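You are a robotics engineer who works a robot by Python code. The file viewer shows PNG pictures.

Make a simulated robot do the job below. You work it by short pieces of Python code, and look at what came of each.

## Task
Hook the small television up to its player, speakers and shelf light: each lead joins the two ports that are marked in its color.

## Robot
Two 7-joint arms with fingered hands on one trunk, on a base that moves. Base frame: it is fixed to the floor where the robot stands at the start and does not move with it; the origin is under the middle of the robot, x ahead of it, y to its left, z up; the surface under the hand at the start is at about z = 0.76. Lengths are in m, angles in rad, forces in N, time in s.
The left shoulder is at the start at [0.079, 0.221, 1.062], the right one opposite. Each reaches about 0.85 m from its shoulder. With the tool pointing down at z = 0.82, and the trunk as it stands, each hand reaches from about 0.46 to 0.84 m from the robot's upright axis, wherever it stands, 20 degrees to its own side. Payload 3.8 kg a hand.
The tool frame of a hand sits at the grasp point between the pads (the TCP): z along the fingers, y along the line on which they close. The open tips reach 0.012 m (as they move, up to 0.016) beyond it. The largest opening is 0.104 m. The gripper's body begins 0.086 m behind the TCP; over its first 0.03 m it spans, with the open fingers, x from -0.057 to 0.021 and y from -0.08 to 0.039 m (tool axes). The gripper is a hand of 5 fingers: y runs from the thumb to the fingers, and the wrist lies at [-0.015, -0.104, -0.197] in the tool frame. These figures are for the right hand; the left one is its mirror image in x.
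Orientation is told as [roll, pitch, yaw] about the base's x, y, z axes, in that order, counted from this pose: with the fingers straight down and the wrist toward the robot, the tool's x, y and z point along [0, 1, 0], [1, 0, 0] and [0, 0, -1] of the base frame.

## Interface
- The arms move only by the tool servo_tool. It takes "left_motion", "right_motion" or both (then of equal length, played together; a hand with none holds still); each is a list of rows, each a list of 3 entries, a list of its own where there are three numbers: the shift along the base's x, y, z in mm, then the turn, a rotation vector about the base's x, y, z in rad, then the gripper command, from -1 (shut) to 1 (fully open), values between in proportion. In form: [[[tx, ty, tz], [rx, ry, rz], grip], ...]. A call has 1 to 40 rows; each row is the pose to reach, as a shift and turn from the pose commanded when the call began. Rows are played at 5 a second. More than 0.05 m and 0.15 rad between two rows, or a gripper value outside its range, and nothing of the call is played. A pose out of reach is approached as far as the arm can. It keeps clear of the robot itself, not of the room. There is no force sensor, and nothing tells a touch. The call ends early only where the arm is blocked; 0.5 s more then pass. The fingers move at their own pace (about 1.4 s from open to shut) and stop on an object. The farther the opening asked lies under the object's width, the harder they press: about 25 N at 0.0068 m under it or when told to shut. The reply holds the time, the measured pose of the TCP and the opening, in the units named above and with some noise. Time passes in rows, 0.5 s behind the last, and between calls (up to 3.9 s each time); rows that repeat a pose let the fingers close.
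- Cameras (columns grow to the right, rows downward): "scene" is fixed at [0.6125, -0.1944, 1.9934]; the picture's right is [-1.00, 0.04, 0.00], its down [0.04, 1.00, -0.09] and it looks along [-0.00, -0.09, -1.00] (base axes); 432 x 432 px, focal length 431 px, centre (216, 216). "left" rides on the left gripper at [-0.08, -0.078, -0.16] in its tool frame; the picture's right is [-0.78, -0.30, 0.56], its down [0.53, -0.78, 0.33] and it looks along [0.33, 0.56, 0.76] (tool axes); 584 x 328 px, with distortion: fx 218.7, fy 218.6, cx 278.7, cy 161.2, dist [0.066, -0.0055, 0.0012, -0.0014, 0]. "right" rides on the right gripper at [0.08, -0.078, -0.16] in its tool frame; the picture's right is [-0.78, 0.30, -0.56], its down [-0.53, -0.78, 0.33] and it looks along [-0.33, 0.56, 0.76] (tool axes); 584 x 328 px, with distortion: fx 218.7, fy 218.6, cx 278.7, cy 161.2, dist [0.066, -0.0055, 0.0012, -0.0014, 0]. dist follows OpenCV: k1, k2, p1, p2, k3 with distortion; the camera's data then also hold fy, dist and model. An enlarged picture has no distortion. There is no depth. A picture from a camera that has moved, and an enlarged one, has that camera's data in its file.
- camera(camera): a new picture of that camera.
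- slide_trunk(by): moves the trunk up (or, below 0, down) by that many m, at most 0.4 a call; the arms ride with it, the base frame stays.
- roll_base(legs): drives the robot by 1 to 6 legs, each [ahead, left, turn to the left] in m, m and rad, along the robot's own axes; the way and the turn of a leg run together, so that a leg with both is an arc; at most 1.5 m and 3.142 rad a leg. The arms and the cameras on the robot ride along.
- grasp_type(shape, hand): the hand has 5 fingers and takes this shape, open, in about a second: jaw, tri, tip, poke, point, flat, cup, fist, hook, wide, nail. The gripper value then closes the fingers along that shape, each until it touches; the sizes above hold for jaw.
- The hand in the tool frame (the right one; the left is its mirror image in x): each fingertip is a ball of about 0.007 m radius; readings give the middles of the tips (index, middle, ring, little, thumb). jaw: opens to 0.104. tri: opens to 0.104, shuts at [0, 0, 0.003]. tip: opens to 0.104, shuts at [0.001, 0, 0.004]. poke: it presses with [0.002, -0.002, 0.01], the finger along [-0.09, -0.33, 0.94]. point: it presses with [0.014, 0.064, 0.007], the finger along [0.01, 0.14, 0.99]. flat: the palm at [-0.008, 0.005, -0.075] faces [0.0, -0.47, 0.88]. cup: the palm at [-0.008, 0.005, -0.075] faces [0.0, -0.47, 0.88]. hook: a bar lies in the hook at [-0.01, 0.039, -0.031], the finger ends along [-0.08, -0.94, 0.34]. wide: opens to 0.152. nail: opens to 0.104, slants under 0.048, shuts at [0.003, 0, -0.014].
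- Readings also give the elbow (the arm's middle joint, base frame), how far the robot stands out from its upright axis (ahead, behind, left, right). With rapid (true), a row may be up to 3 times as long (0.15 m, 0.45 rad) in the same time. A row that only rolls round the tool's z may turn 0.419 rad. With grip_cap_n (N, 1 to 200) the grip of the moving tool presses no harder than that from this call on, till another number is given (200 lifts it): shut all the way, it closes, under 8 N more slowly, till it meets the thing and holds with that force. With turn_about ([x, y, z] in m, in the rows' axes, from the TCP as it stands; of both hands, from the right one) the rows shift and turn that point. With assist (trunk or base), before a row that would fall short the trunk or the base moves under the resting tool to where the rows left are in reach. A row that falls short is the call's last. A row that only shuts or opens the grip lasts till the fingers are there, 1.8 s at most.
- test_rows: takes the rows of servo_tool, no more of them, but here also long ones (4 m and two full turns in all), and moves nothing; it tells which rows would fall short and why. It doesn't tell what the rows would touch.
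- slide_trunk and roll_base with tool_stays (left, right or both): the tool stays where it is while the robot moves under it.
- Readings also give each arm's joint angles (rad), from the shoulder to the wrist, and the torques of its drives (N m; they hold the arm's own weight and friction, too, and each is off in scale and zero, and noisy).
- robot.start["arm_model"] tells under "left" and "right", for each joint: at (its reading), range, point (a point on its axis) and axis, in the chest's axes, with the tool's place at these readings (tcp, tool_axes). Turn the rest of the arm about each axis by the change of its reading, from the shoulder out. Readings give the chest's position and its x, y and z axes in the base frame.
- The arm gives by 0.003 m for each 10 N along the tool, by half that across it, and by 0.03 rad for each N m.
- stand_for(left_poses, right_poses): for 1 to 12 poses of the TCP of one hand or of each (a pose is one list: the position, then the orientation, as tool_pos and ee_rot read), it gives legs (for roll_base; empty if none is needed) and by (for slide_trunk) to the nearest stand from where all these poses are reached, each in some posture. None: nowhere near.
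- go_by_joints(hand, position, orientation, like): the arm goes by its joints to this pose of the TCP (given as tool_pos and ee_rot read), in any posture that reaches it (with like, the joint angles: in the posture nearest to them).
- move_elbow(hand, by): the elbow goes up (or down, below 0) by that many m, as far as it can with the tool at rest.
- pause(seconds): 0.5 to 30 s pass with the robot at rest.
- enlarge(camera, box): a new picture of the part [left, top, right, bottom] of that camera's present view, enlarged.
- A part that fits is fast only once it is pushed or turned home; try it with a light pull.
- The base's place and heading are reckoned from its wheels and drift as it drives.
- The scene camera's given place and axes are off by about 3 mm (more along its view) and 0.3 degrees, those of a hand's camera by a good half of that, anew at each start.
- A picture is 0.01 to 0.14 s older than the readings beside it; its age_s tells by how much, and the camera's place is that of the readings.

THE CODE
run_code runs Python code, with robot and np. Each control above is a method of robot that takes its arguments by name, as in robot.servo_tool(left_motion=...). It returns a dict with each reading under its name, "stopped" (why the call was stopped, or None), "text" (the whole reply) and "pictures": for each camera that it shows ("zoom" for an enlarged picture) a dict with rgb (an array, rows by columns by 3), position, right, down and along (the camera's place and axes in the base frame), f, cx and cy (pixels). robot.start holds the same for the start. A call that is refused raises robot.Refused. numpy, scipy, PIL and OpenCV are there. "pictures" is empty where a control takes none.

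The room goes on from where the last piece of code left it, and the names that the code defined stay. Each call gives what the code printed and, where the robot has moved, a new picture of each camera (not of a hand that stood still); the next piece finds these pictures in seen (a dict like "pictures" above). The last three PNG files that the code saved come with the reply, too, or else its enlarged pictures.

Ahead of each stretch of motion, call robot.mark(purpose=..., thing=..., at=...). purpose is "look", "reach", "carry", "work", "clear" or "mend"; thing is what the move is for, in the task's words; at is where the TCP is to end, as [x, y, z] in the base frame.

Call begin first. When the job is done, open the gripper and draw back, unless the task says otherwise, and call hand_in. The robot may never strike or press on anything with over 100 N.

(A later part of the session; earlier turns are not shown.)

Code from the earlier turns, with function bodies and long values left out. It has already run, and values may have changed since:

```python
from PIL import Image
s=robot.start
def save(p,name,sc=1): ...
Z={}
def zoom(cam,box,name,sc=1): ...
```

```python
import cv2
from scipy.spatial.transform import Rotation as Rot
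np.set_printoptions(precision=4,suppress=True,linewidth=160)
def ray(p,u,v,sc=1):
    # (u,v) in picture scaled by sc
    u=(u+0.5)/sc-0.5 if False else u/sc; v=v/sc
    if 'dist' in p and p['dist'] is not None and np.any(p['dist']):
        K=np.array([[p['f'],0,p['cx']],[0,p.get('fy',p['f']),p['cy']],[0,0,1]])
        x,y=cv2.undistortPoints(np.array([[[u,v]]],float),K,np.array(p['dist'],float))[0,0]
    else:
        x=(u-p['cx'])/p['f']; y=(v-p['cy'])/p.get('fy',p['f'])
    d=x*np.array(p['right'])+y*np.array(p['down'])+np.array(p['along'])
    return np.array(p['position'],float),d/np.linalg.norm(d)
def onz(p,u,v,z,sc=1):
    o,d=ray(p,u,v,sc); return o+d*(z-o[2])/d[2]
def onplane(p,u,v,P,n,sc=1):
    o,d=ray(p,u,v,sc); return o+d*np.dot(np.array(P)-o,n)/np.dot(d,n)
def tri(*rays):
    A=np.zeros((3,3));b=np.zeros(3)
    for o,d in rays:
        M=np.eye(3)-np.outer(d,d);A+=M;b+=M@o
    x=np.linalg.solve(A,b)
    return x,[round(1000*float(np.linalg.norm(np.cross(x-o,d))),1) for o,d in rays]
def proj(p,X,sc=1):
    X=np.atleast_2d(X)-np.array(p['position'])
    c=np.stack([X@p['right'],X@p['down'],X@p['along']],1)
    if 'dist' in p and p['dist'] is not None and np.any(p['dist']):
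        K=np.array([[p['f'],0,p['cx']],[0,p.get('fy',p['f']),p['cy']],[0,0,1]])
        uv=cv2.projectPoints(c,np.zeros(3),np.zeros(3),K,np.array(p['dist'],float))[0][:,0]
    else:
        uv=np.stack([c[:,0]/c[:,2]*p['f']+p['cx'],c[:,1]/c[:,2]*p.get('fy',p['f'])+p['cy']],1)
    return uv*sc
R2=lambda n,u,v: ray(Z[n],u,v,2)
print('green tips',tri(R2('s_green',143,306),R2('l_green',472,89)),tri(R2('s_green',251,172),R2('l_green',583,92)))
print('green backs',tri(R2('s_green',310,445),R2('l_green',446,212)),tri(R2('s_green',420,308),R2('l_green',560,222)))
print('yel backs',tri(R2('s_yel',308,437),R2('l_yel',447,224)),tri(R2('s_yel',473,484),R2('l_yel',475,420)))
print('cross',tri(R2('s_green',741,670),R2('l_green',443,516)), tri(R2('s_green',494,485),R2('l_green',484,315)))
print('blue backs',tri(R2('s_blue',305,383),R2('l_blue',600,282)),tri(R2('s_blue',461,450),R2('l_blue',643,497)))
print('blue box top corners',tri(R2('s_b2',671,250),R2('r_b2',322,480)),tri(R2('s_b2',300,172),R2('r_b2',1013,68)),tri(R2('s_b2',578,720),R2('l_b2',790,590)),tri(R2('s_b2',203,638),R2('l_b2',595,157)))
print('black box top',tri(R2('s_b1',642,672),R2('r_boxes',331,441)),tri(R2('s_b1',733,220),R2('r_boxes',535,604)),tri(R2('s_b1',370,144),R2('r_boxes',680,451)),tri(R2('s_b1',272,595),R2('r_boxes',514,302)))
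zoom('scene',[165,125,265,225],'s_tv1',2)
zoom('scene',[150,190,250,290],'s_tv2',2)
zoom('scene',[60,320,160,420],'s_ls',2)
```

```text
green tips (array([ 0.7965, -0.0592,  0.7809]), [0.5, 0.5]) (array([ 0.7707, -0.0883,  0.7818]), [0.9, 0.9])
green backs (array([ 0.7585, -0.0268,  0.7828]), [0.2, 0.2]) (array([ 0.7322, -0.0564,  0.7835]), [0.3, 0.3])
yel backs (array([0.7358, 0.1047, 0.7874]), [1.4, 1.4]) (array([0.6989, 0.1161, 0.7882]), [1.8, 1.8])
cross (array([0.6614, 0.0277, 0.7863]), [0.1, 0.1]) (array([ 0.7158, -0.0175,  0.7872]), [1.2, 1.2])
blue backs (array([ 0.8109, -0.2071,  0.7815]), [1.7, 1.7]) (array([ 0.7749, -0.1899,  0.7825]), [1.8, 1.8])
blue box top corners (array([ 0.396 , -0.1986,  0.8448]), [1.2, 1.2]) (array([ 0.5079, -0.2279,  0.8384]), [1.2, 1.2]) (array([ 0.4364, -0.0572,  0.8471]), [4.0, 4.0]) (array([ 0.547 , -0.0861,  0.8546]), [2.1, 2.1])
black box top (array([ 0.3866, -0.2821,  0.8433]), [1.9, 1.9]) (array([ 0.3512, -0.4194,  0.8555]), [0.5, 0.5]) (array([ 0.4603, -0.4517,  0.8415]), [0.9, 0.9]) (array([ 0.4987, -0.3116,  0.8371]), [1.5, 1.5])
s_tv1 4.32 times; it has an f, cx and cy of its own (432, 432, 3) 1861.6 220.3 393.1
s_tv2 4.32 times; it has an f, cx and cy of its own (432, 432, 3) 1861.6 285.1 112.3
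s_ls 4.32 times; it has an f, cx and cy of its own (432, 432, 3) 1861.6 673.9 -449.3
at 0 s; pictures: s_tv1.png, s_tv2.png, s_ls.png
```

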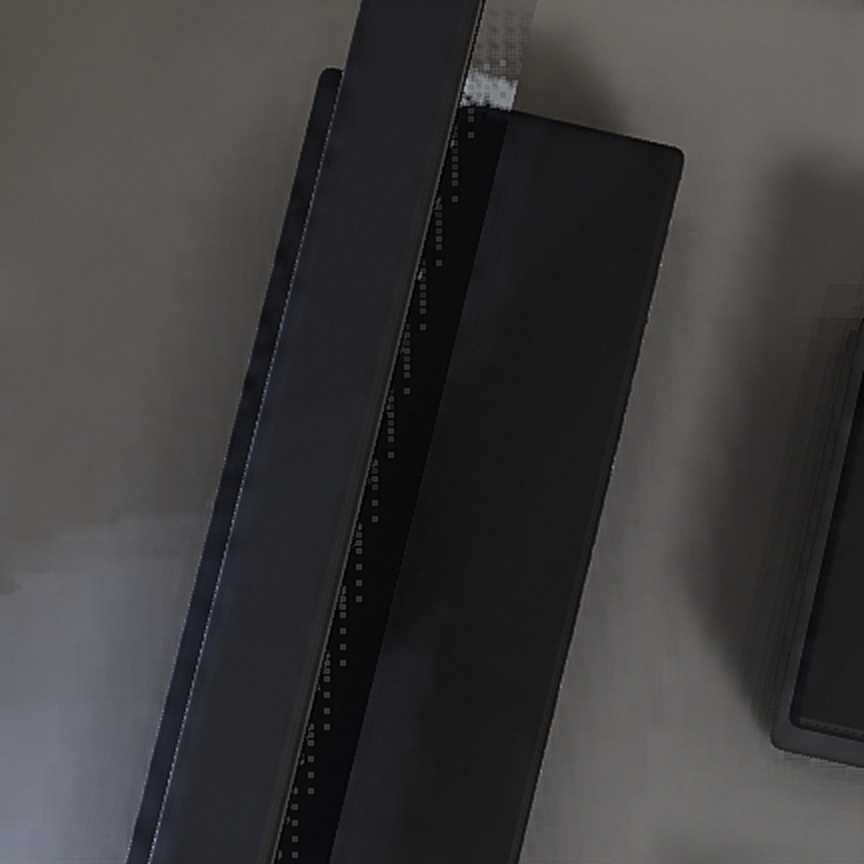

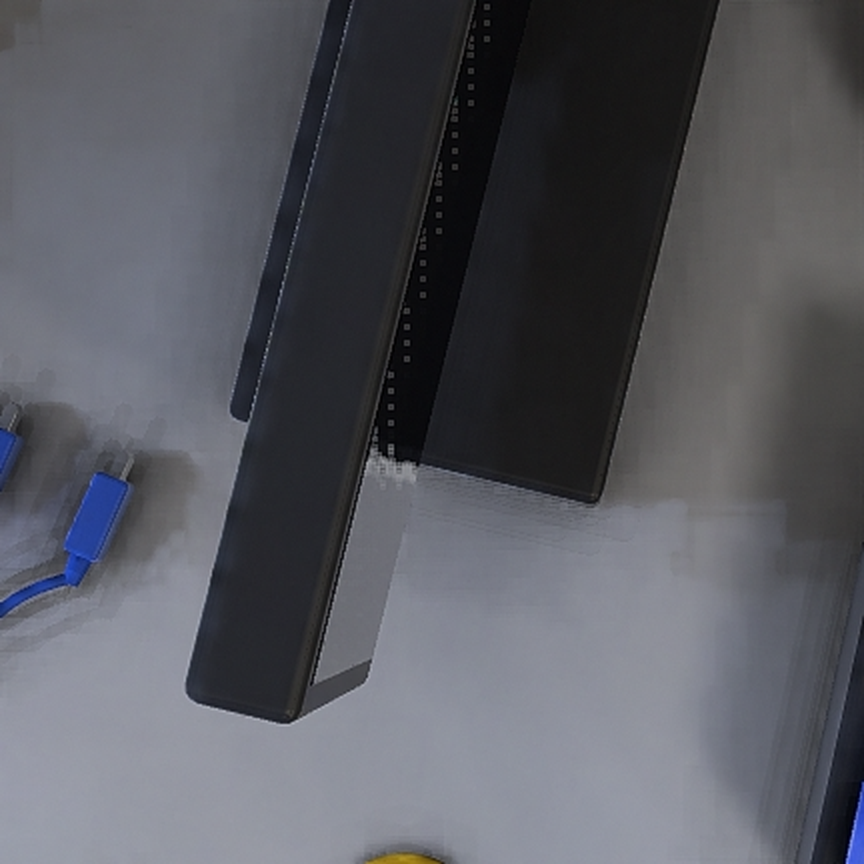

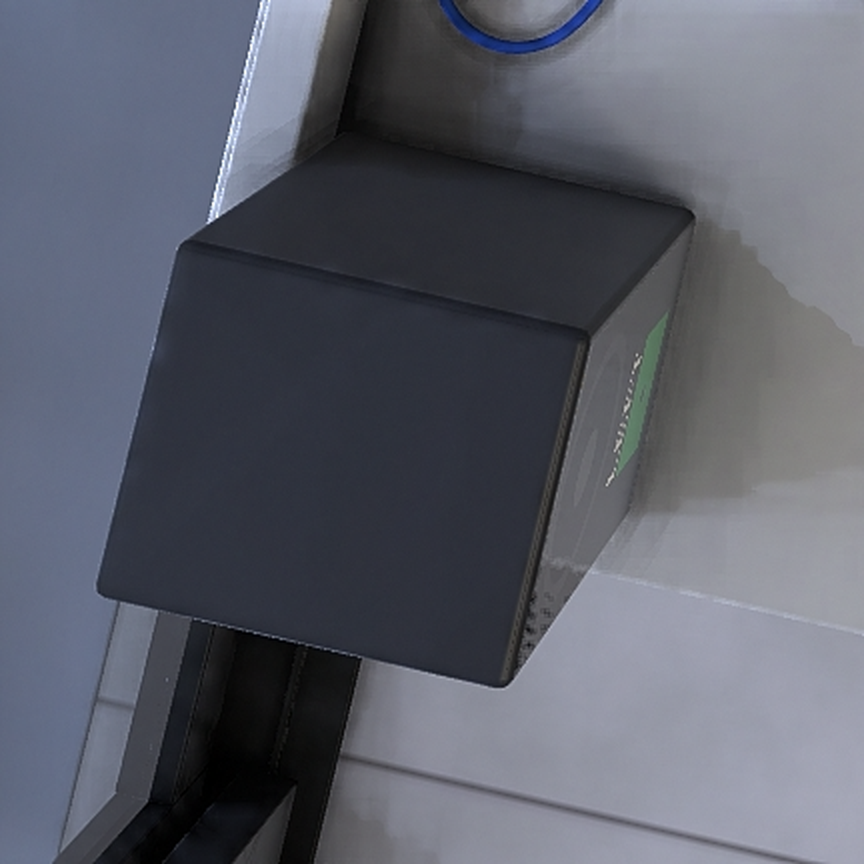

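```python
print('TV base top corners',tri(R2('s_tv2',598,501),R2('r_tv',291,58)),tri(R2('s_tv1',683,150),R2('r_tv',838,588)))
print('TV screen left bottom', tri(R2('s_tv2',368,683),ray(s['pictures']['left'],897,247,2),ray(s['pictures']['right'],246,150,2)))
print('L spk top',tri(R2('s_ls',587,337),R2('l_spk',587,316)),tri(R2('s_ls',182,243),R2('l_spk',550,68)),tri(R2('s_ls',98,594),R2('l_spk',346,186)))
print('L spk bottom',tri(R2('s_ls',694,214),R2('l_spk',781,503)),tri(R2('s_ls',630,512),R2('l_spk',588,577)))
print('L spk port',tri(R2('s_ls',644,393),R2('l_spk',640,514)))
sc=s['pictures']['scene']
zt=0.77
for n,(u,v) in dict(tbl_fr=(700,106),tbl_fl=(580,740),tbl_fm=(640,420),tbl_br=(350,35),tbl_l=(400,800),tbl_back=(205,660)).items(): print(n,onz(sc,u,v,zt,2))
print('R spk',onz(Z['s_rs'],118,462,zt,2),onz(Z['s_rs'],424,528,zt,2),[onz(Z['s_rs'],*uv,0.93,2) for uv in [(91,232),(434,320),(510,52)]])
print('red',[onz(Z['s_rs'],*uv,zt+.006,2) for uv in [(153,624),(183,630),(255,648),(280,657),(120,722),(152,730),(224,749),(248,756)]])
print('green',[onz(Z['s_green'],*uv,zt+.006,2) for uv in [(143,306),(188,342),(279,420),(310,445),(251,172),(294,207),(386,285),(420,308)]])
print('yel',[onz(Z['s_yel'],*uv,zt+.02,2) for uv in [(253,647),(263,612),(297,490),(308,437),(421,694),(430,659),(462,537),(473,484)]])
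print('blue',[onz(Z['s_blue'],*uv,zt+.012,2) for uv in [(384,203),(360,235),(316,345),(305,383),(540,268),(516,302),(472,412),(461,450)]])
print('tv top',[onz(Z['s_tv2'],*uv,1.1,2) for uv in [(187,697),(296,720)]],[onz(Z['s_rs'],*uv,1.1,2) for uv in [(330,512),(424,530)]])
def plen(pts):
    P=np.array([onz(sc,u,v,zt,2) for u,v in pts]);return np.linalg.norm(np.diff(P,axis=0),axis=1).sum()
print('blue len',plen([(290,503),(268,515),(245,555),(228,595),(222,635),(235,652),(255,645),(270,615),(277,575),(287,535),(315,515)]))
print('yel len',plen([(351,732),(366,715),(365,670),(362,625),(372,592),(393,577),(410,592),(410,630),(404,675),(400,715),(379,740)]))
L=s['pictures']['left']
P=np.array([onz(L,u,v,zt,2) for u,v in [(724,306),(706,330),(692,380),(672,440),(659,500),(657,550),(670,577),(690,585),(712,570),(724,520),(724,440),(728,370),(737,330),(759,310)]]);print('green len',np.linalg.norm(np.diff(P,axis=0),axis=1).sum())
Rr=s['pictures']['right']
P=np.array([onz(Rr,u,v,zt,2) for u,v in [(535,423),(505,437),(460,480),(415,535),(385,585),(375,620),(388,637),(415,625),(450,580),(480,520),(510,465),(550,441)]]);print('red len',np.linalg.norm(np.diff(P,axis=0),axis=1).sum())
```

```text
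TV base top corners (array([ 0.6041, -0.211 ,  0.8417]), [1.7, 1.7]) (array([ 0.5232, -0.4919,  0.8476]), [0.2, 0.2])
TV screen left bottom (array([ 0.677 , -0.1596,  0.8757]), [3.1, 2.0, 2.6])
L spk top (array([0.8343, 0.046 , 0.9345]), [1.1, 1.1]) (array([0.9473, 0.0169, 0.9307]), [0.6, 0.6]) (array([0.9725, 0.1104, 0.9298]), [1.3, 1.3])
L spk bottom (array([0.832 , 0.0452, 0.7776]), [0.9, 0.9]) (array([0.8554, 0.1357, 0.7767]), [2.2, 2.2])
L spk port (array([0.8429, 0.0916, 0.812 ]), [1.1, 1.1])
tbl_fr [ 0.1918 -0.7663  0.77  ]
tbl_fl [0.4223 0.134  0.77  ]
tbl_fm [ 0.3105 -0.3058  0.77  ]
tbl_br [ 0.7033 -0.8984  0.77  ]
tbl_l [0.674  0.2032 0.77  ]
tbl_back [0.9376 0.0028 0.77  ]
R spk [ 0.6489 -0.7685  0.77  ] [ 0.5356 -0.7379  0.77  ] [array([ 0.6499, -0.772 ,  0.93  ]), array([ 0.539, -0.737,  0.93 ]), array([ 0.5096, -0.8277,  0.93  ])]
red [array([ 0.6383, -0.7028,  0.776 ]), array([ 0.6272, -0.7   ,  0.776 ]), array([ 0.6008, -0.692 ,  0.776 ]), array([ 0.5917, -0.6881,  0.776 ]), array([ 0.652 , -0.6659,  0.776 ]), array([ 0.6403, -0.6623,  0.776 ]), array([ 0.614 , -0.6539,  0.776 ]), array([ 0.6052, -0.6509,  0.776 ])]
green [array([ 0.7971, -0.0591,  0.776 ]), array([ 0.7869, -0.0504,  0.776 ]), array([ 0.7664, -0.0317,  0.776 ]), array([ 0.7594, -0.0257,  0.776 ]), array([ 0.771 , -0.0887,  0.776 ]), array([ 0.7613, -0.0802,  0.776 ]), array([ 0.7405, -0.0614,  0.776 ]), array([ 0.7328, -0.0558,  0.776 ])]
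yel [array([0.7495, 0.1511, 0.79  ]), array([0.747 , 0.1435, 0.79  ]), array([0.7384, 0.117 , 0.79  ]), array([0.7355, 0.1055, 0.79  ]), array([0.712 , 0.1631, 0.79  ]), array([0.7097, 0.1555, 0.79  ]), array([0.7015, 0.129 , 0.79  ]), array([0.6985, 0.1175, 0.79  ])]
blue [array([ 0.79  , -0.2497,  0.782 ]), array([ 0.7959, -0.2424,  0.782 ]), array([ 0.8069, -0.2172,  0.782 ]), array([ 0.8097, -0.2085,  0.782 ]), array([ 0.754 , -0.2329,  0.782 ]), array([ 0.7599, -0.2252,  0.782 ]), array([ 0.771, -0.2  ,  0.782]), array([ 0.7739, -0.1913,  0.782 ])]
tv top [array([ 0.7052, -0.1639,  1.1   ]), array([ 0.6794, -0.1574,  1.1   ])] [array([ 0.5818, -0.597 ,  1.1   ]), array([ 0.5564, -0.5907,  1.1   ])]
blue len 0.48180404223338535
yel len 0.48248083211366405
green len 0.6575852251989627
red len 0.6686454740580668
at 0 s; pictures: none, as the robot has not moved
```

```python
robot.mark(purpose='reach',thing='yellow lead plug',at=[0.743,0.130,0.785])
r=robot.grasp_type(shape='tip',hand='left')
print(r['text'])
p=robot.camera(camera='left')['pictures']['left']; save(p,'a.png',2)
zoom('scene',[185,340,285,432],'s_lh',2)
```

```text
clock: 0.9
left_tool_pos: [0.5866, 0.0445, 1.1247]
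left_ee_rot: [-0.001, -0.001, 0.0]
left_width: 0.1033
left_shape: tip
left_fingertips: [[-0.0004, 0.0573, 0.0026], [0.0091, -0.0045, -0.0423], [0.0248, -0.0077, -0.0495], [0.0355, -0.0096, -0.0547], [-0.0006, -0.0587, 0.0026]]
left_joint angles: [1.824, 0.201, -0.75, 1.438, 0.778, -2.011, 0.778]
left_joint torques: [17.32, -0.28, 6.58, 1.11, -0.44, 0.77, -0.09]
left_elbow: [0.3694, 0.2586, 1.0868]
right_tool_pos: [0.4339, -0.4407, 1.2182]
right_ee_rot: [-0.001, -0.001, 0.001]
right_width: 0.1038
right_shape: jaw
right_fingertips: [[0.0058, 0.0576, 0.0029], [-0.0111, 0.0587, 0.0047], [-0.0281, 0.0588, -0.0002], [-0.0429, 0.0571, -0.0191], [-0.0005, -0.0582, 0.0015]]
right_joint angles: [2.269, 1.251, -0.942, 1.506, 1.475, -2.011, 0.216]
right_joint torques: [8.04, -5.27, 4.34, 0.1, -0.07, 0.87, 0.05]
right_elbow: [0.1774, -0.4907, 1.1272]
trunk travel left (down, up): [-0.15, 0.306]
robot x, y, heading: [0.0017, 0.0003, -0.0]
stands out: [0.654, 0.316, 0.335, 0.554]
chest position: [0.0401, 0.0003, 1.0722]
chest axes: [[0.97, 0.0, -0.243], [0.0, 1.0, 0.0001], [0.243, -0.0001, 0.97]]
s_lh 4.32 times; it has an f, cx and cy of its own (432, 432, 3) 1861.6 133.9 -501.1
at 1 s; pictures: scene, a.png, s_lh.png
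```

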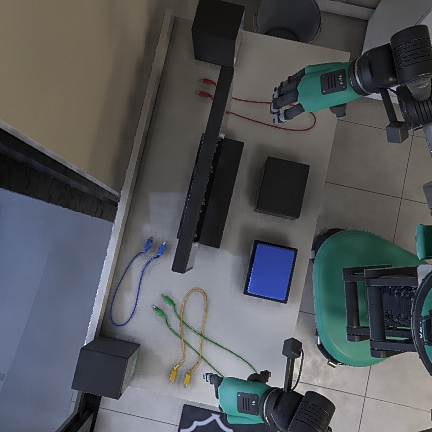

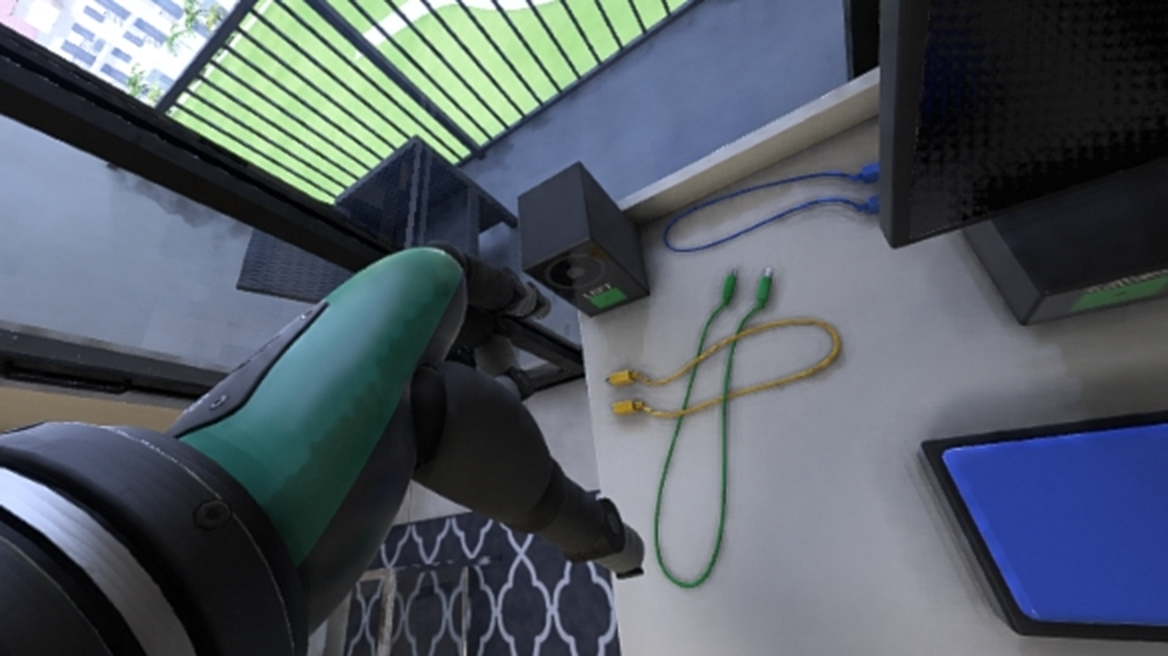

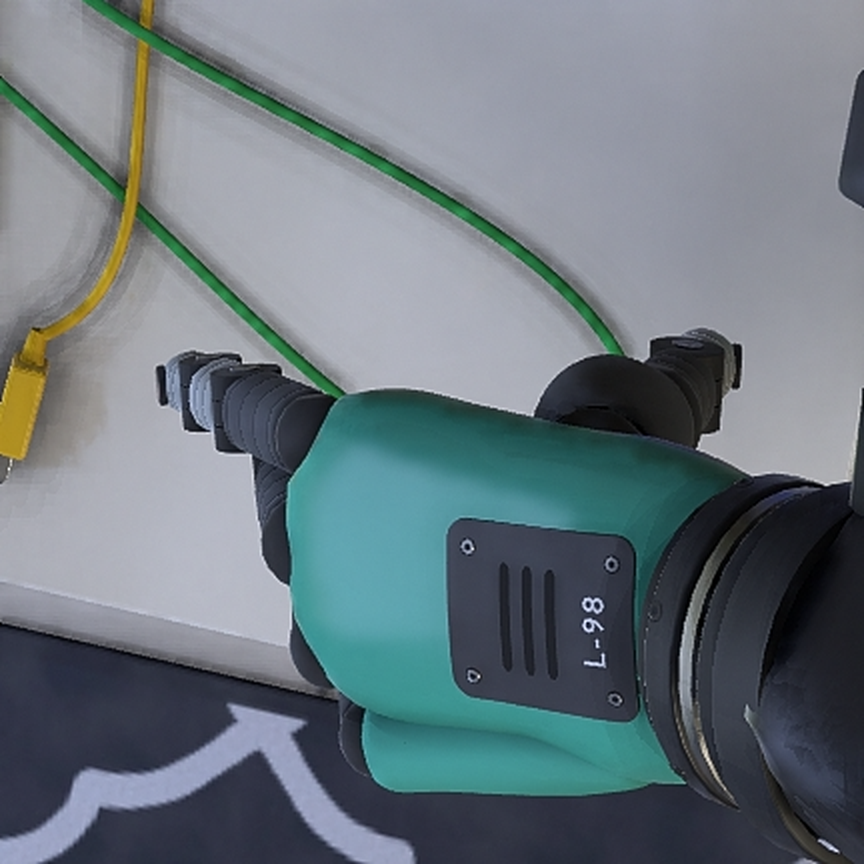

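```python
from scipy.optimize import least_squares
AM=s['arm_model']
def rv(v): return Rot.from_rotvec(v).as_matrix()
R0=np.array([[0,1,0],[1,0,0],[0,0,-1.]]).T
def R_of(e): return Rot.from_euler('xyz',e).as_matrix()@R0
def e_of(R): return Rot.from_matrix(R@R0.T).as_euler('xyz')
def rod(a,t):
    K=np.array([[0,-a[2],a[1]],[a[2],0,-a[0]],[-a[1],a[0],0]]);return np.eye(3)+np.sin(t)*K+(1-np.cos(t))*K@K
ARM={h:dict(at=np.array(AM[h]['at']),rng=np.array(AM[h]['range']),pt=np.array(AM[h]['point']),ax=np.array([np.array(a)/np.linalg.norm(a) for a in AM[h]['axis']]),tcp=np.array(AM[h]['tcp']),R=np.array(AM[h]['tool_axes']).T) for h in AM}
def fk(h,q,ch):
    A=ARM[h];R=np.array(ch[1]);t=np.array(ch[0]);pts=[];axs=[]
    for i in range(7):
        pts.append(R@A['pt'][i]+t);axs.append(R@A['ax'][i])
        Ri=rod(A['ax'][i],q[i]-A['at'][i]);t=t+R@(A['pt'][i]-Ri@A['pt'][i]);R=R@Ri
    return R@A['tcp']+t,R@A['R'],np.array(pts),np.array(axs)
def chest_of(r): return (np.array(r['chest position']),np.array(r['chest axes']).T)
ch0=chest_of(s)
for h in ARM:
    p,R,pts,_=fk(h,s[h+'_joint angles'],ch0);print(h,p,e_of(R),pts[3],s[h+'_elbow'],R.T@(pts[5]-p))
def chest_at(x,y,th,dz=0):
    Rz=rod([0,0,1],th);return (np.array([x,y,0])+Rz@(ch0[0]+[0,0,dz]),Rz@ch0[1])
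def ik(h,p,R,ch,q0,it=120,mid=0.05):
    A=ARM[h];q=np.array(q0,float);lo,hi=A['rng'][:,0]+0.02,A['rng'][:,1]-0.02;c=(lo+hi)/2;hw=(hi-lo)/2
    for k in range(it):
        pp,RR,pts,axs=fk(h,q,ch)
        e=np.r_[p-pp,0.3*Rot.from_matrix(R@RR.T).as_rotvec()]
        J=np.r_[np.cross(axs,pp-pts).T,0.3*axs.T]
        Ji=J.T@np.linalg.inv(J@J.T+1e-4*np.eye(6))
        g=-((q-c)/hw)**5*(mid if k<it-15 else 0)*4
        dq=Ji@e+(np.eye(7)-Ji@J)@g
        n=np.abs(dq).max()
        if n>0.3:dq*=0.3/n
        q=np.clip(q+dq,lo,hi)
        if n<1e-4 and k>3:break
    return q,np.linalg.norm(e),np.min(np.minimum(q-A['rng'][:,0],A['rng'][:,1]-q)),pts
TH=np.radians(-14.4);U=np.array([np.cos(TH),np.sin(TH),0]);V=np.array([-np.sin(TH),np.cos(TH),0]);ZZ=np.array([0,0,1.])
def W(u,v,z): return u*U+v*V+z*ZZ
def T(p): p=np.array(p);return np.array([p@U,p@V,p[2]])
def grip_R(h,a,mode,beta,gam=0):
    # a: plug direction; mode 'I' index leads, 'L' little finger leads; beta lean back (deg); gam roll about a (deg)
    b=np.radians(beta);a=np.array(a,float);a/=np.linalg.norm(a)
    up=ZZ-a*(a@ZZ);up/=np.linalg.norm(up)
    z=a*np.sin(b)-up*np.cos(b);f=a*np.cos(b)+up*np.sin(b)
    x=f*(1 if (h=='right')==(mode=='I') else -1)
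    return rod(a,np.radians(gam))@np.array([x,np.cross(z,x),z]).T
def dirT(deg): t=np.radians(deg);return U*np.cos(t)+V*np.sin(t)
seeds={'left':[[0.6,0.5,-0.5,1.2,0.5,-0.8,0.5],[0.5,0.8,-1.0,1.4,1.5,-1,-1],[0.5,0.5,-0.5,1.4,-1,-1,1.5]],'right':[[0.6,0.5,-0.5,1.2,0.5,-0.8,0.5],[0.5,0.8,-1.0,1.4,1.5,-1,-1],[0.5,0.5,-0.5,1.4,-1,-1,1.5]]}
def best(h,p,R,ch):
    o=[ik(h,p,R,ch,q) for q in seeds[h]]
    o=[x for x in o if x[1]<1e-3]
    return max(o,key=lambda x:x[2]) if o else None
import time;t0=time.time()
tg={'Lspk':W(.78,.298,.81),'TVg':W(.62,-.095,.81),'TVb':W(.615,-.235,.81),'TVr':W(.615,-.305,.81),'Rspk':W(.685,-.628,.81),'light':W(.42,-.02,.81),'player':W(.43,-.25,.81)}
for n,p in tg.items():
  for h in ['left','right']:
    for mode,b in [('I',15),('I',35),('L',30)]:
        o=best(h,p,grip_R(h,U,mode,b),ch0)
        print(n,h,mode,b,None if o is None else (np.round(o[0],2),round(o[2],2),'elb',np.round(T(o[3][3]),2)))
print(time.time()-t0)
```

```text
left [0.5858 0.0451 1.1252] [ 0.0006  0.0013 -0.0006] [0.3685 0.2601 1.0867] [0.3694, 0.2586, 1.0868] [ 0.015  -0.1045 -0.1972]
right [ 0.4333 -0.4406  1.2195] [ 0.0018  0.0009 -0.0003] [ 0.1739 -0.4903  1.1284] [0.1774, -0.4907, 1.1272] [-0.015  -0.1044 -0.1973]
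Lspk left I 15 None
Lspk left I 35 None
Lspk left L 30 None
Lspk right I 15 None
Lspk right I 35 None
Lspk right L 30 None
TVg left I 15 None
TVg left I 35 None
TVg left L 30 (array([ 1.5 , -0.11, -1.35,  1.06,  1.29, -0.83, -0.92]), np.float64(0.29), 'elb', array([0.3 , 0.24, 0.98]))
TVg right I 15 (array([ 0.8 , -0.29, -0.  ,  1.6 , -1.05, -1.96,  1.54]), np.float64(0.05), 'elb', array([ 0.28, -0.07,  0.84]))
TVg right I 35 (array([ 0.57, -0.19, -0.18,  1.82, -0.99, -1.79,  1.82]), np.float64(0.21), 'elb', array([ 0.23, -0.11,  0.8 ]))
TVg right L 30 (array([ 0.83,  1.12, -0.62,  1.9 ,  1.38, -0.9 , -0.98]), np.float64(0.61), 'elb', array([ 0.29, -0.42,  0.96]))
TVb left I 15 None
TVb left I 35 None
TVb left L 30 None
TVb right I 15 (array([ 0.73, -0.19,  0.26,  1.82, -0.99, -1.82,  1.25]), np.float64(0.19), 'elb', array([ 0.27, -0.11,  0.82]))
TVb right I 35 (array([ 0.46, -0.06,  0.11,  2.03, -0.8 , -1.66,  1.59]), np.float64(0.34), 'elb', array([ 0.21, -0.16,  0.78]))
TVb right L 30 (array([ 0.17,  1.29,  0.06,  1.81,  1.76, -0.93, -1.43]), np.float64(0.7), 'elb', array([ 0.22, -0.46,  0.98]))
TVr left I 15 None
TVr left I 35 None
TVr left L 30 None
TVr right I 15 (array([ 0.74, -0.14,  0.42,  1.84, -0.94, -1.73,  1.12]), np.float64(0.26), 'elb', array([ 0.28, -0.13,  0.82]))
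TVr right I 35 (array([ 0.44,  0.01,  0.29,  2.06, -0.67, -1.59,  1.49]), np.float64(0.41), 'elb', array([ 0.22, -0.18,  0.78]))
TVr right L 30 (array([ 0.32,  1.74, -0.44,  1.68, -0.63,  0.7 ,  1.18]), np.float64(0.82), 'elb', array([ 0.23, -0.47,  1.1 ]))
Rspk left I 15 None
Rspk left I 35 None
Rspk left L 30 None
Rspk right I 15 (array([ 0.98,  1.01, -0.12,  0.81,  0.24, -1.31,  1.37]), np.float64(0.7), 'elb', array([ 0.32, -0.4 ,  0.97]))
Rspk right I 35 (array([ 0.53,  0.86,  0.43,  1.17,  0.13, -1.12,  1.48]), np.float64(0.88), 'elb', array([ 0.26, -0.4 ,  0.9 ]))
Rspk right L 30 None
light left I 15 None
light left I 35 None
light left L 30 (array([ 1.24,  0.44, -1.32,  2.12,  0.85, -1.06, -0.4 ]), np.float64(0.39), 'elb', array([0.23, 0.39, 0.92]))
light right I 15 (array([ 2.18,  0.36, -2.09,  2.09,  1.67, -1.77, -2.75]), np.float64(0.24), 'elb', array([ 0.41, -0.2 ,  1.15]))
light right I 35 (array([ 2.26,  0.16, -2.21,  2.19,  1.57, -1.73, -2.37]), np.float64(0.28), 'elb', array([ 0.4 , -0.15,  1.17]))
light right L 30 None
player left I 15 None
player left I 35 None
player left L 30 (array([ 1.42, -0.32, -1.52,  1.45,  0.74, -0.99, -0.16]), np.float64(0.08), 'elb', array([0.29, 0.18, 0.96]))
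player right I 15 None
player right I 35 None
player right L 30 (array([ 1.63,  2.19, -1.73,  2.42,  2.02, -0.64, -1.64]), np.float64(0.1), 'elb', array([ 0.05, -0.48,  1.08]))
14.350612163543701
at 1 s; pictures: none, as the robot has not moved
```

```python
def zoom_at(cam,X,name,half=24,sc=2,pic=None,show=True,box=None):
    p=pic or robot.camera(camera=cam)['pictures'][cam]
    u,v=proj(p,X)[0];H,Wd=p['rgb'].shape[:2]
    hw=half*(Wd/H);hh=half
    u=min(max(u,hw),Wd-hw);v=min(max(v,hh),H-hh)
    r=robot.enlarge(camera=cam,box=[int(round(u-hw)),int(round(v-hh)),int(round(u+hw)),int(round(v+hh))])
    q=r['pictures']['zoom'];Z[name]=q;q['rd']={k:v for k,v in r.items() if k not in('pictures','text')}
    if show: save(q,name+'.png',sc)
    return q
def crop(name,box,k=6,out=None,gain=1.0):
    im=Image.fromarray(np.clip(Z[name]['rgb'].astype(float)*gain,0,255).astype(np.uint8)).crop(box)
    im=im.resize((im.width*k,im.height*k),Image.BICUBIC);im.save(out or name+'_c.png')
q=zoom_at('right',W(.634,-.2,.81),'r_ports',half=27,show=False);print(q['f'],q['rd'].keys())
crop('r_ports',(130,20,450,310),4,gain=1.6)
q=zoom_at('left',W(.667,.33,.785),'l_ytips',half=20,show=False);print(q['f'])
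crop('l_ytips',(200,50,440,280),4,gain=1.4)
```

```text
1332.9 dict_keys(['stopped', '6.09 times; it has an f, cx and cy of its own'])
1795.7
at 1 s; pictures: r_ports_c.png, l_ytips_c.png
```

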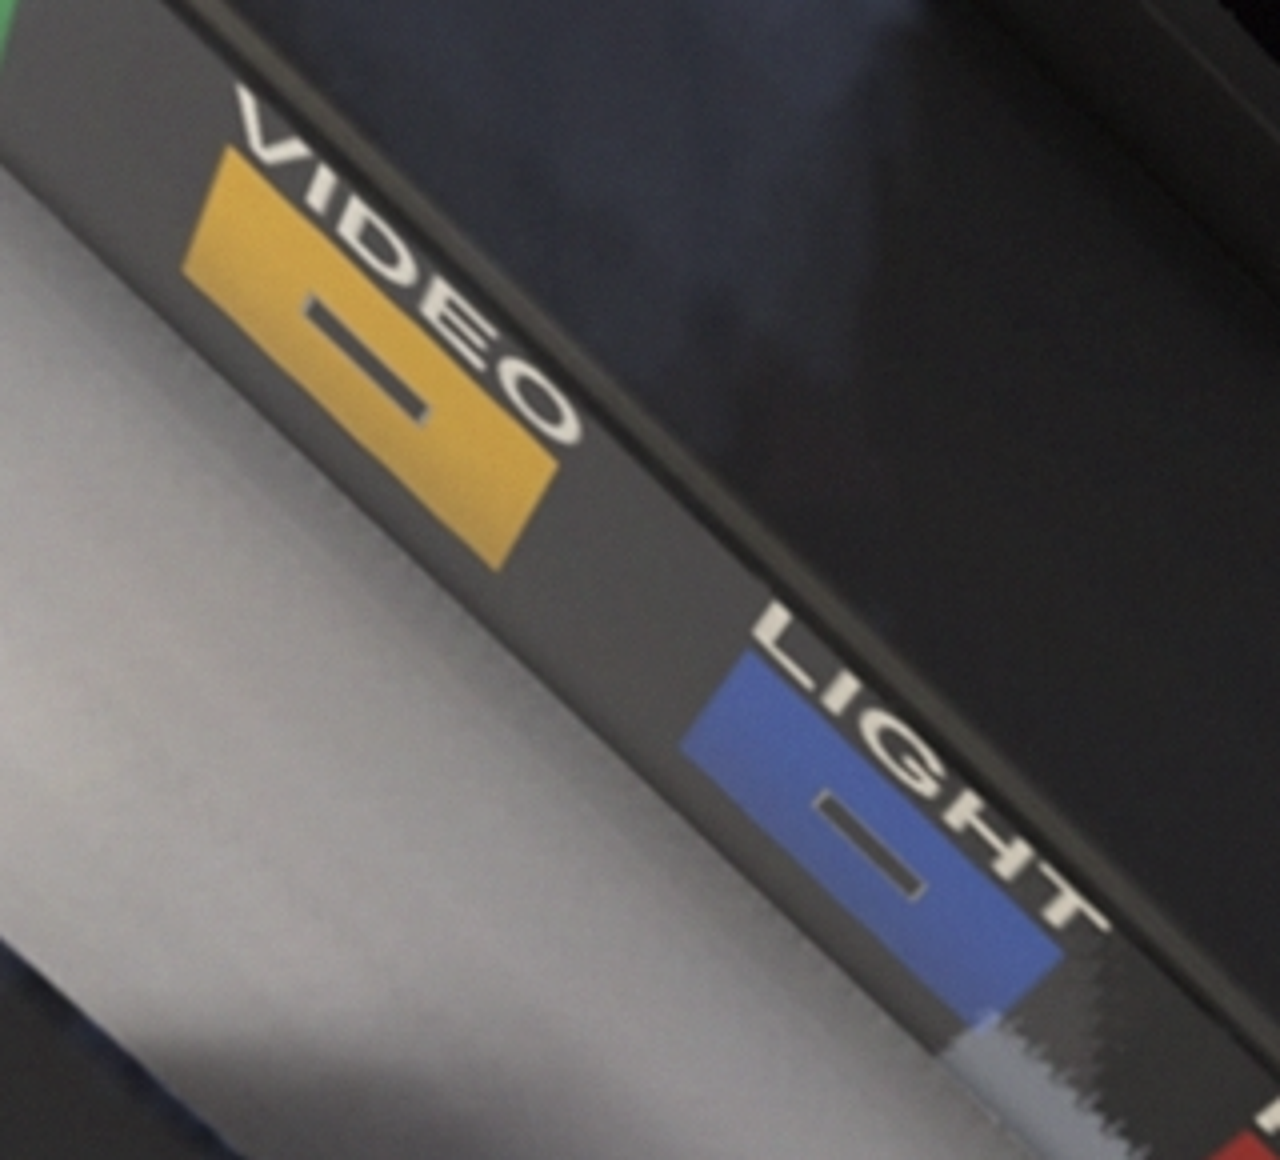

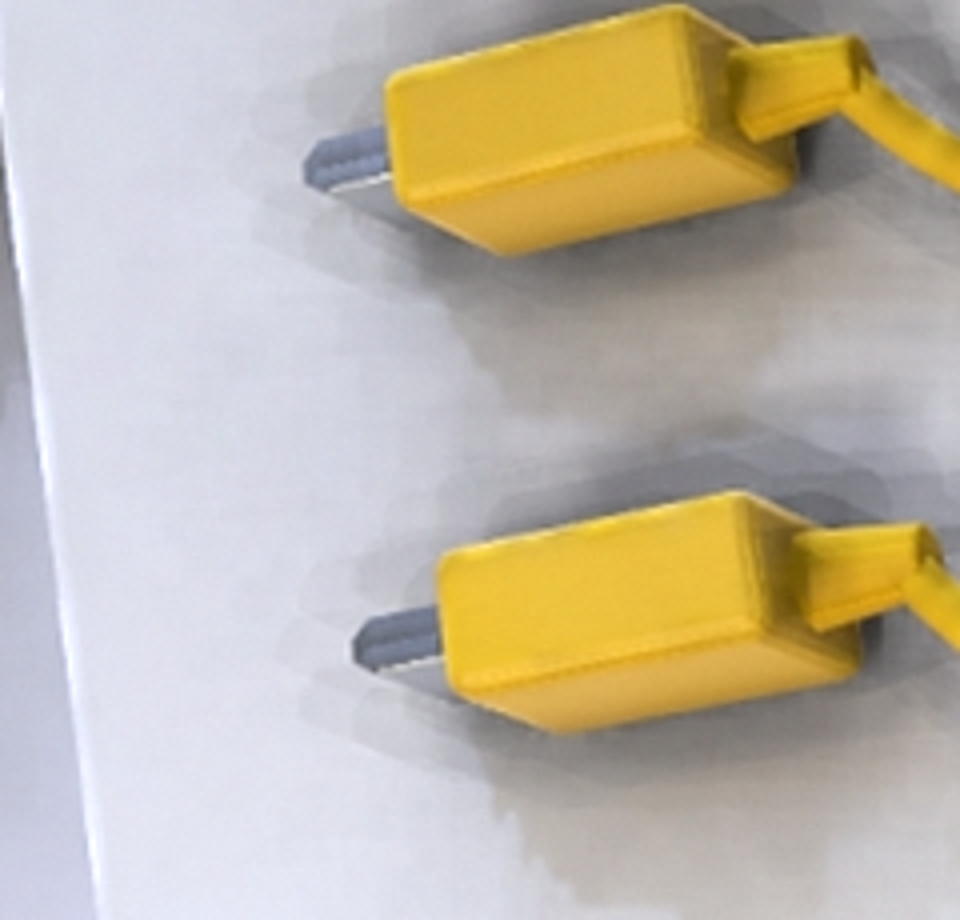

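```python
print('wheel bit',tri(R2('s_b2',802,298),R2('r_boxes',168,622)))
for z in (0.1,0.25,0.4):
  print(z,[np.round(onz(sc,u,v,z,2)[:2],3) for u,v in [(622,510),(627,560),(634,650),(655,700),(665,730),(720,733),(690,460),(650,465)]])
print('bin',[np.round(T(onz(sc,u,v,0.3,2)),3) for u,v in [(507,30),(645,30),(580,85)]])
print('white thing',[[np.round(T(onz(sc,u,v,z,2)),3) for u,v in [(722,110),(735,40),(760,5),(725,195),(800,205)]] for z in (0,0.75)])
zoom('scene',[290,200,432,400],'s_base',2)
zoom('scene',[240,0,432,150],'s_right',2)
```

```text
wheel bit (array([ 0.2148, -0.1774,  0.1939]), [5.7, 5.7])
0.1 [array([ 0.197, -0.171]), array([ 0.193, -0.062]), array([0.191, 0.13 ]), array([0.152, 0.238]), array([0.135, 0.301]), array([0.018, 0.313]), array([ 0.041, -0.274]), array([ 0.13 , -0.267])]
0.25 [array([ 0.23 , -0.173]), array([ 0.227, -0.073]), array([0.224, 0.105]), array([0.189, 0.203]), array([0.173, 0.262]), array([0.065, 0.272]), array([ 0.086, -0.268]), array([ 0.168, -0.261])]
0.4 [array([ 0.263, -0.175]), array([ 0.26 , -0.083]), array([0.257, 0.079]), array([0.225, 0.169]), array([0.211, 0.223]), array([0.112, 0.232]), array([ 0.132, -0.261]), array([ 0.206, -0.255])]
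bin [array([ 0.692, -1.025,  0.3  ]), array([ 0.414, -1.084,  0.3  ]), array([ 0.523, -0.941,  0.3  ])]
white thing [[array([ 0.156, -1.11 ,  0.   ]), array([ 0.156, -1.289,  0.   ]), array([ 0.112, -1.389,  0.   ]), array([ 0.112, -0.905,  0.   ]), array([-0.067, -0.917,  0.   ])], [array([ 0.339, -0.706,  0.75 ]), array([ 0.339, -0.818,  0.75 ]), array([ 0.312, -0.88 ,  0.75 ]), array([ 0.311, -0.578,  0.75 ]), array([ 0.2  , -0.586,  0.75 ])]]
s_base 2.16 times; it has an f, cx and cy of its own (432, 432, 3) 930.8 -34.6 34.6
s_right 2.25 times; it has an f, cx and cy of its own (432, 432, 3) 969.6 -54.0 486.0
at 1 s; pictures: s_base.png, s_right.png
```

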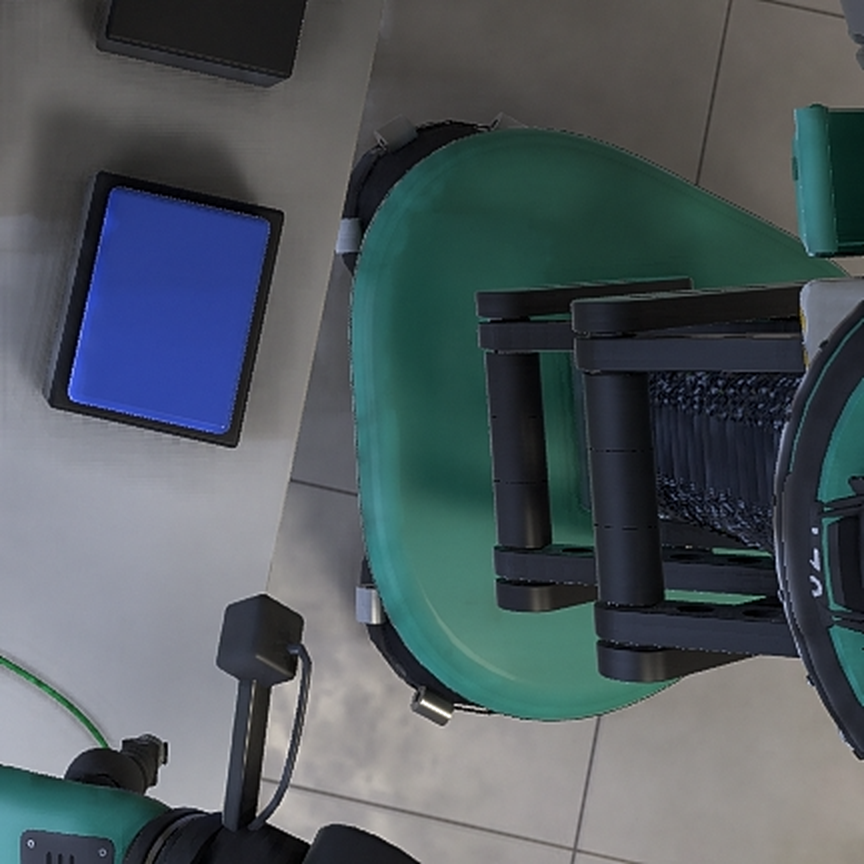

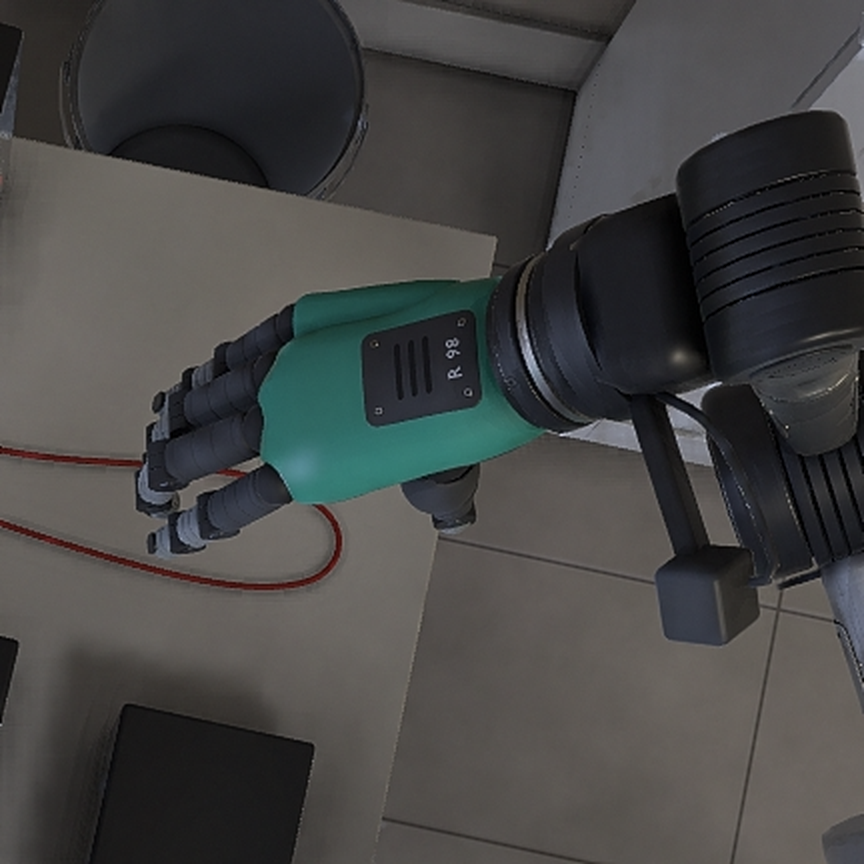

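```python
def chain(pts,step=0.008):
    out=[]
    for a,b in zip(pts[:-1],pts[1:]):
        a=np.array(a);b=np.array(b);n=max(1,int(np.ceil(np.linalg.norm(b[:3]-a[:3])/max(step,0.5*min(a[3],b[3])))))
        out+=[a+(b-a)*i/n for i in range(n+1)]
    return out
w0=np.array([-0.015,-0.1044,-0.1973]);wd=np.array([0,0.602,0.799])
def hand_model(h,w):
    S={}
    g=w/2+0.007
    S['index']=chain([(0.001,g,0.004,.007),(0.003,0.55*g+0.018,-0.010,.008),(0.006,0.3*g+0.032,-0.030,.009),(0.011,0.026,-0.064,.012)])
    S['thumb']=chain([(0,-g,0.003,.007),(0.001,-0.75*g-0.014,-0.02,.009),(0.002,-0.35*g-0.022,-0.05,.013),(0.002,-0.032,-0.075,.019)])
    S['mid']=chain([(-0.008,0.028,-0.064,.011),(-0.009,0.021,-0.027,.009),(-0.009,0.002,-0.027,.008),(-0.009,-0.0045,-0.042,.007)])
    S['ring']=chain([(-0.026,0.024,-0.068,.011),(-0.026,0.018,-0.032,.009),(-0.025,-0.001,-0.034,.008),(-0.025,-0.0077,-0.0495,.007)])
    S['little']=chain([(-0.045,0.015,-0.074,.011),(-0.041,0.011,-0.042,.0085),(-0.038,-0.004,-0.042,.0075),(-0.0355,-0.0096,-0.0547,.007)])
    S['palm']=sum([chain([(x,0.018+dy,-0.076,.016),(x*0.8-0.004,-0.035,-0.112,.021)]) for x,dy in [(0.007,0),(-0.01,0.003),(-0.026,0),(-0.041,-0.008)]],[])
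    S['wrist']=chain([(*(w0+0.085*wd),.034),(*(w0+0.04*wd),.038),(*w0,.055)])
    al=np.array([-0.33,0.56,0.76]);c=np.array([0.08,-0.078,-0.16])-0.012*al
    S['cam']=[np.array([*c,.021])]+chain([(*c,.008),(*(w0+0.04*wd),.008)])
    names=sum([[k]*len(v) for k,v in S.items()],[]);A=np.array(sum(S.values(),[]))
    if h=='left':A[:,0]*=-1
    return A,names
def overlay(pic,h,p,R,w,name,sc=2):
    im=np.array(Image.fromarray(pic['rgb']).resize((pic['rgb'].shape[1]*sc,pic['rgb'].shape[0]*sc),Image.BICUBIC))
    A,_=hand_model(h,w);X=A[:,:3]@R.T+p;uv=proj(pic,X,sc);d=(X-pic['position'])@pic['along']
    m=np.zeros(im.shape[:2],np.uint8)
    for (u,v),r,dd in zip(uv,A[:,3],d):
        if dd>0.03 and abs(u)<5000 and abs(v)<5000: cv2.circle(m,(int(u),int(v)),int(r/dd*pic['f']*sc),255,-1)
    cs,_=cv2.findContours(m,cv2.RETR_LIST,cv2.CHAIN_APPROX_NONE);cv2.drawContours(im,cs,-1,(255,255,0),1)
    Image.fromarray(im).save(name)
overlay(Z['s_right'],'right',np.array(s['right_tool_pos']),R_of(s['right_ee_rot']),0.104,'a.png')
overlay(Z['s_lh'],'left',np.array(s['left_tool_pos']),R_of(s['left_ee_rot']),0.104,'b.png')
overlay(p if isinstance(p,dict) else robot.camera(camera='left')['pictures']['left'],'left',np.array(s['left_tool_pos']),R_of(s['left_ee_rot']),0.104,'c.png')
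```

```text
at 1 s; pictures: a.png, b.png, c.png
```

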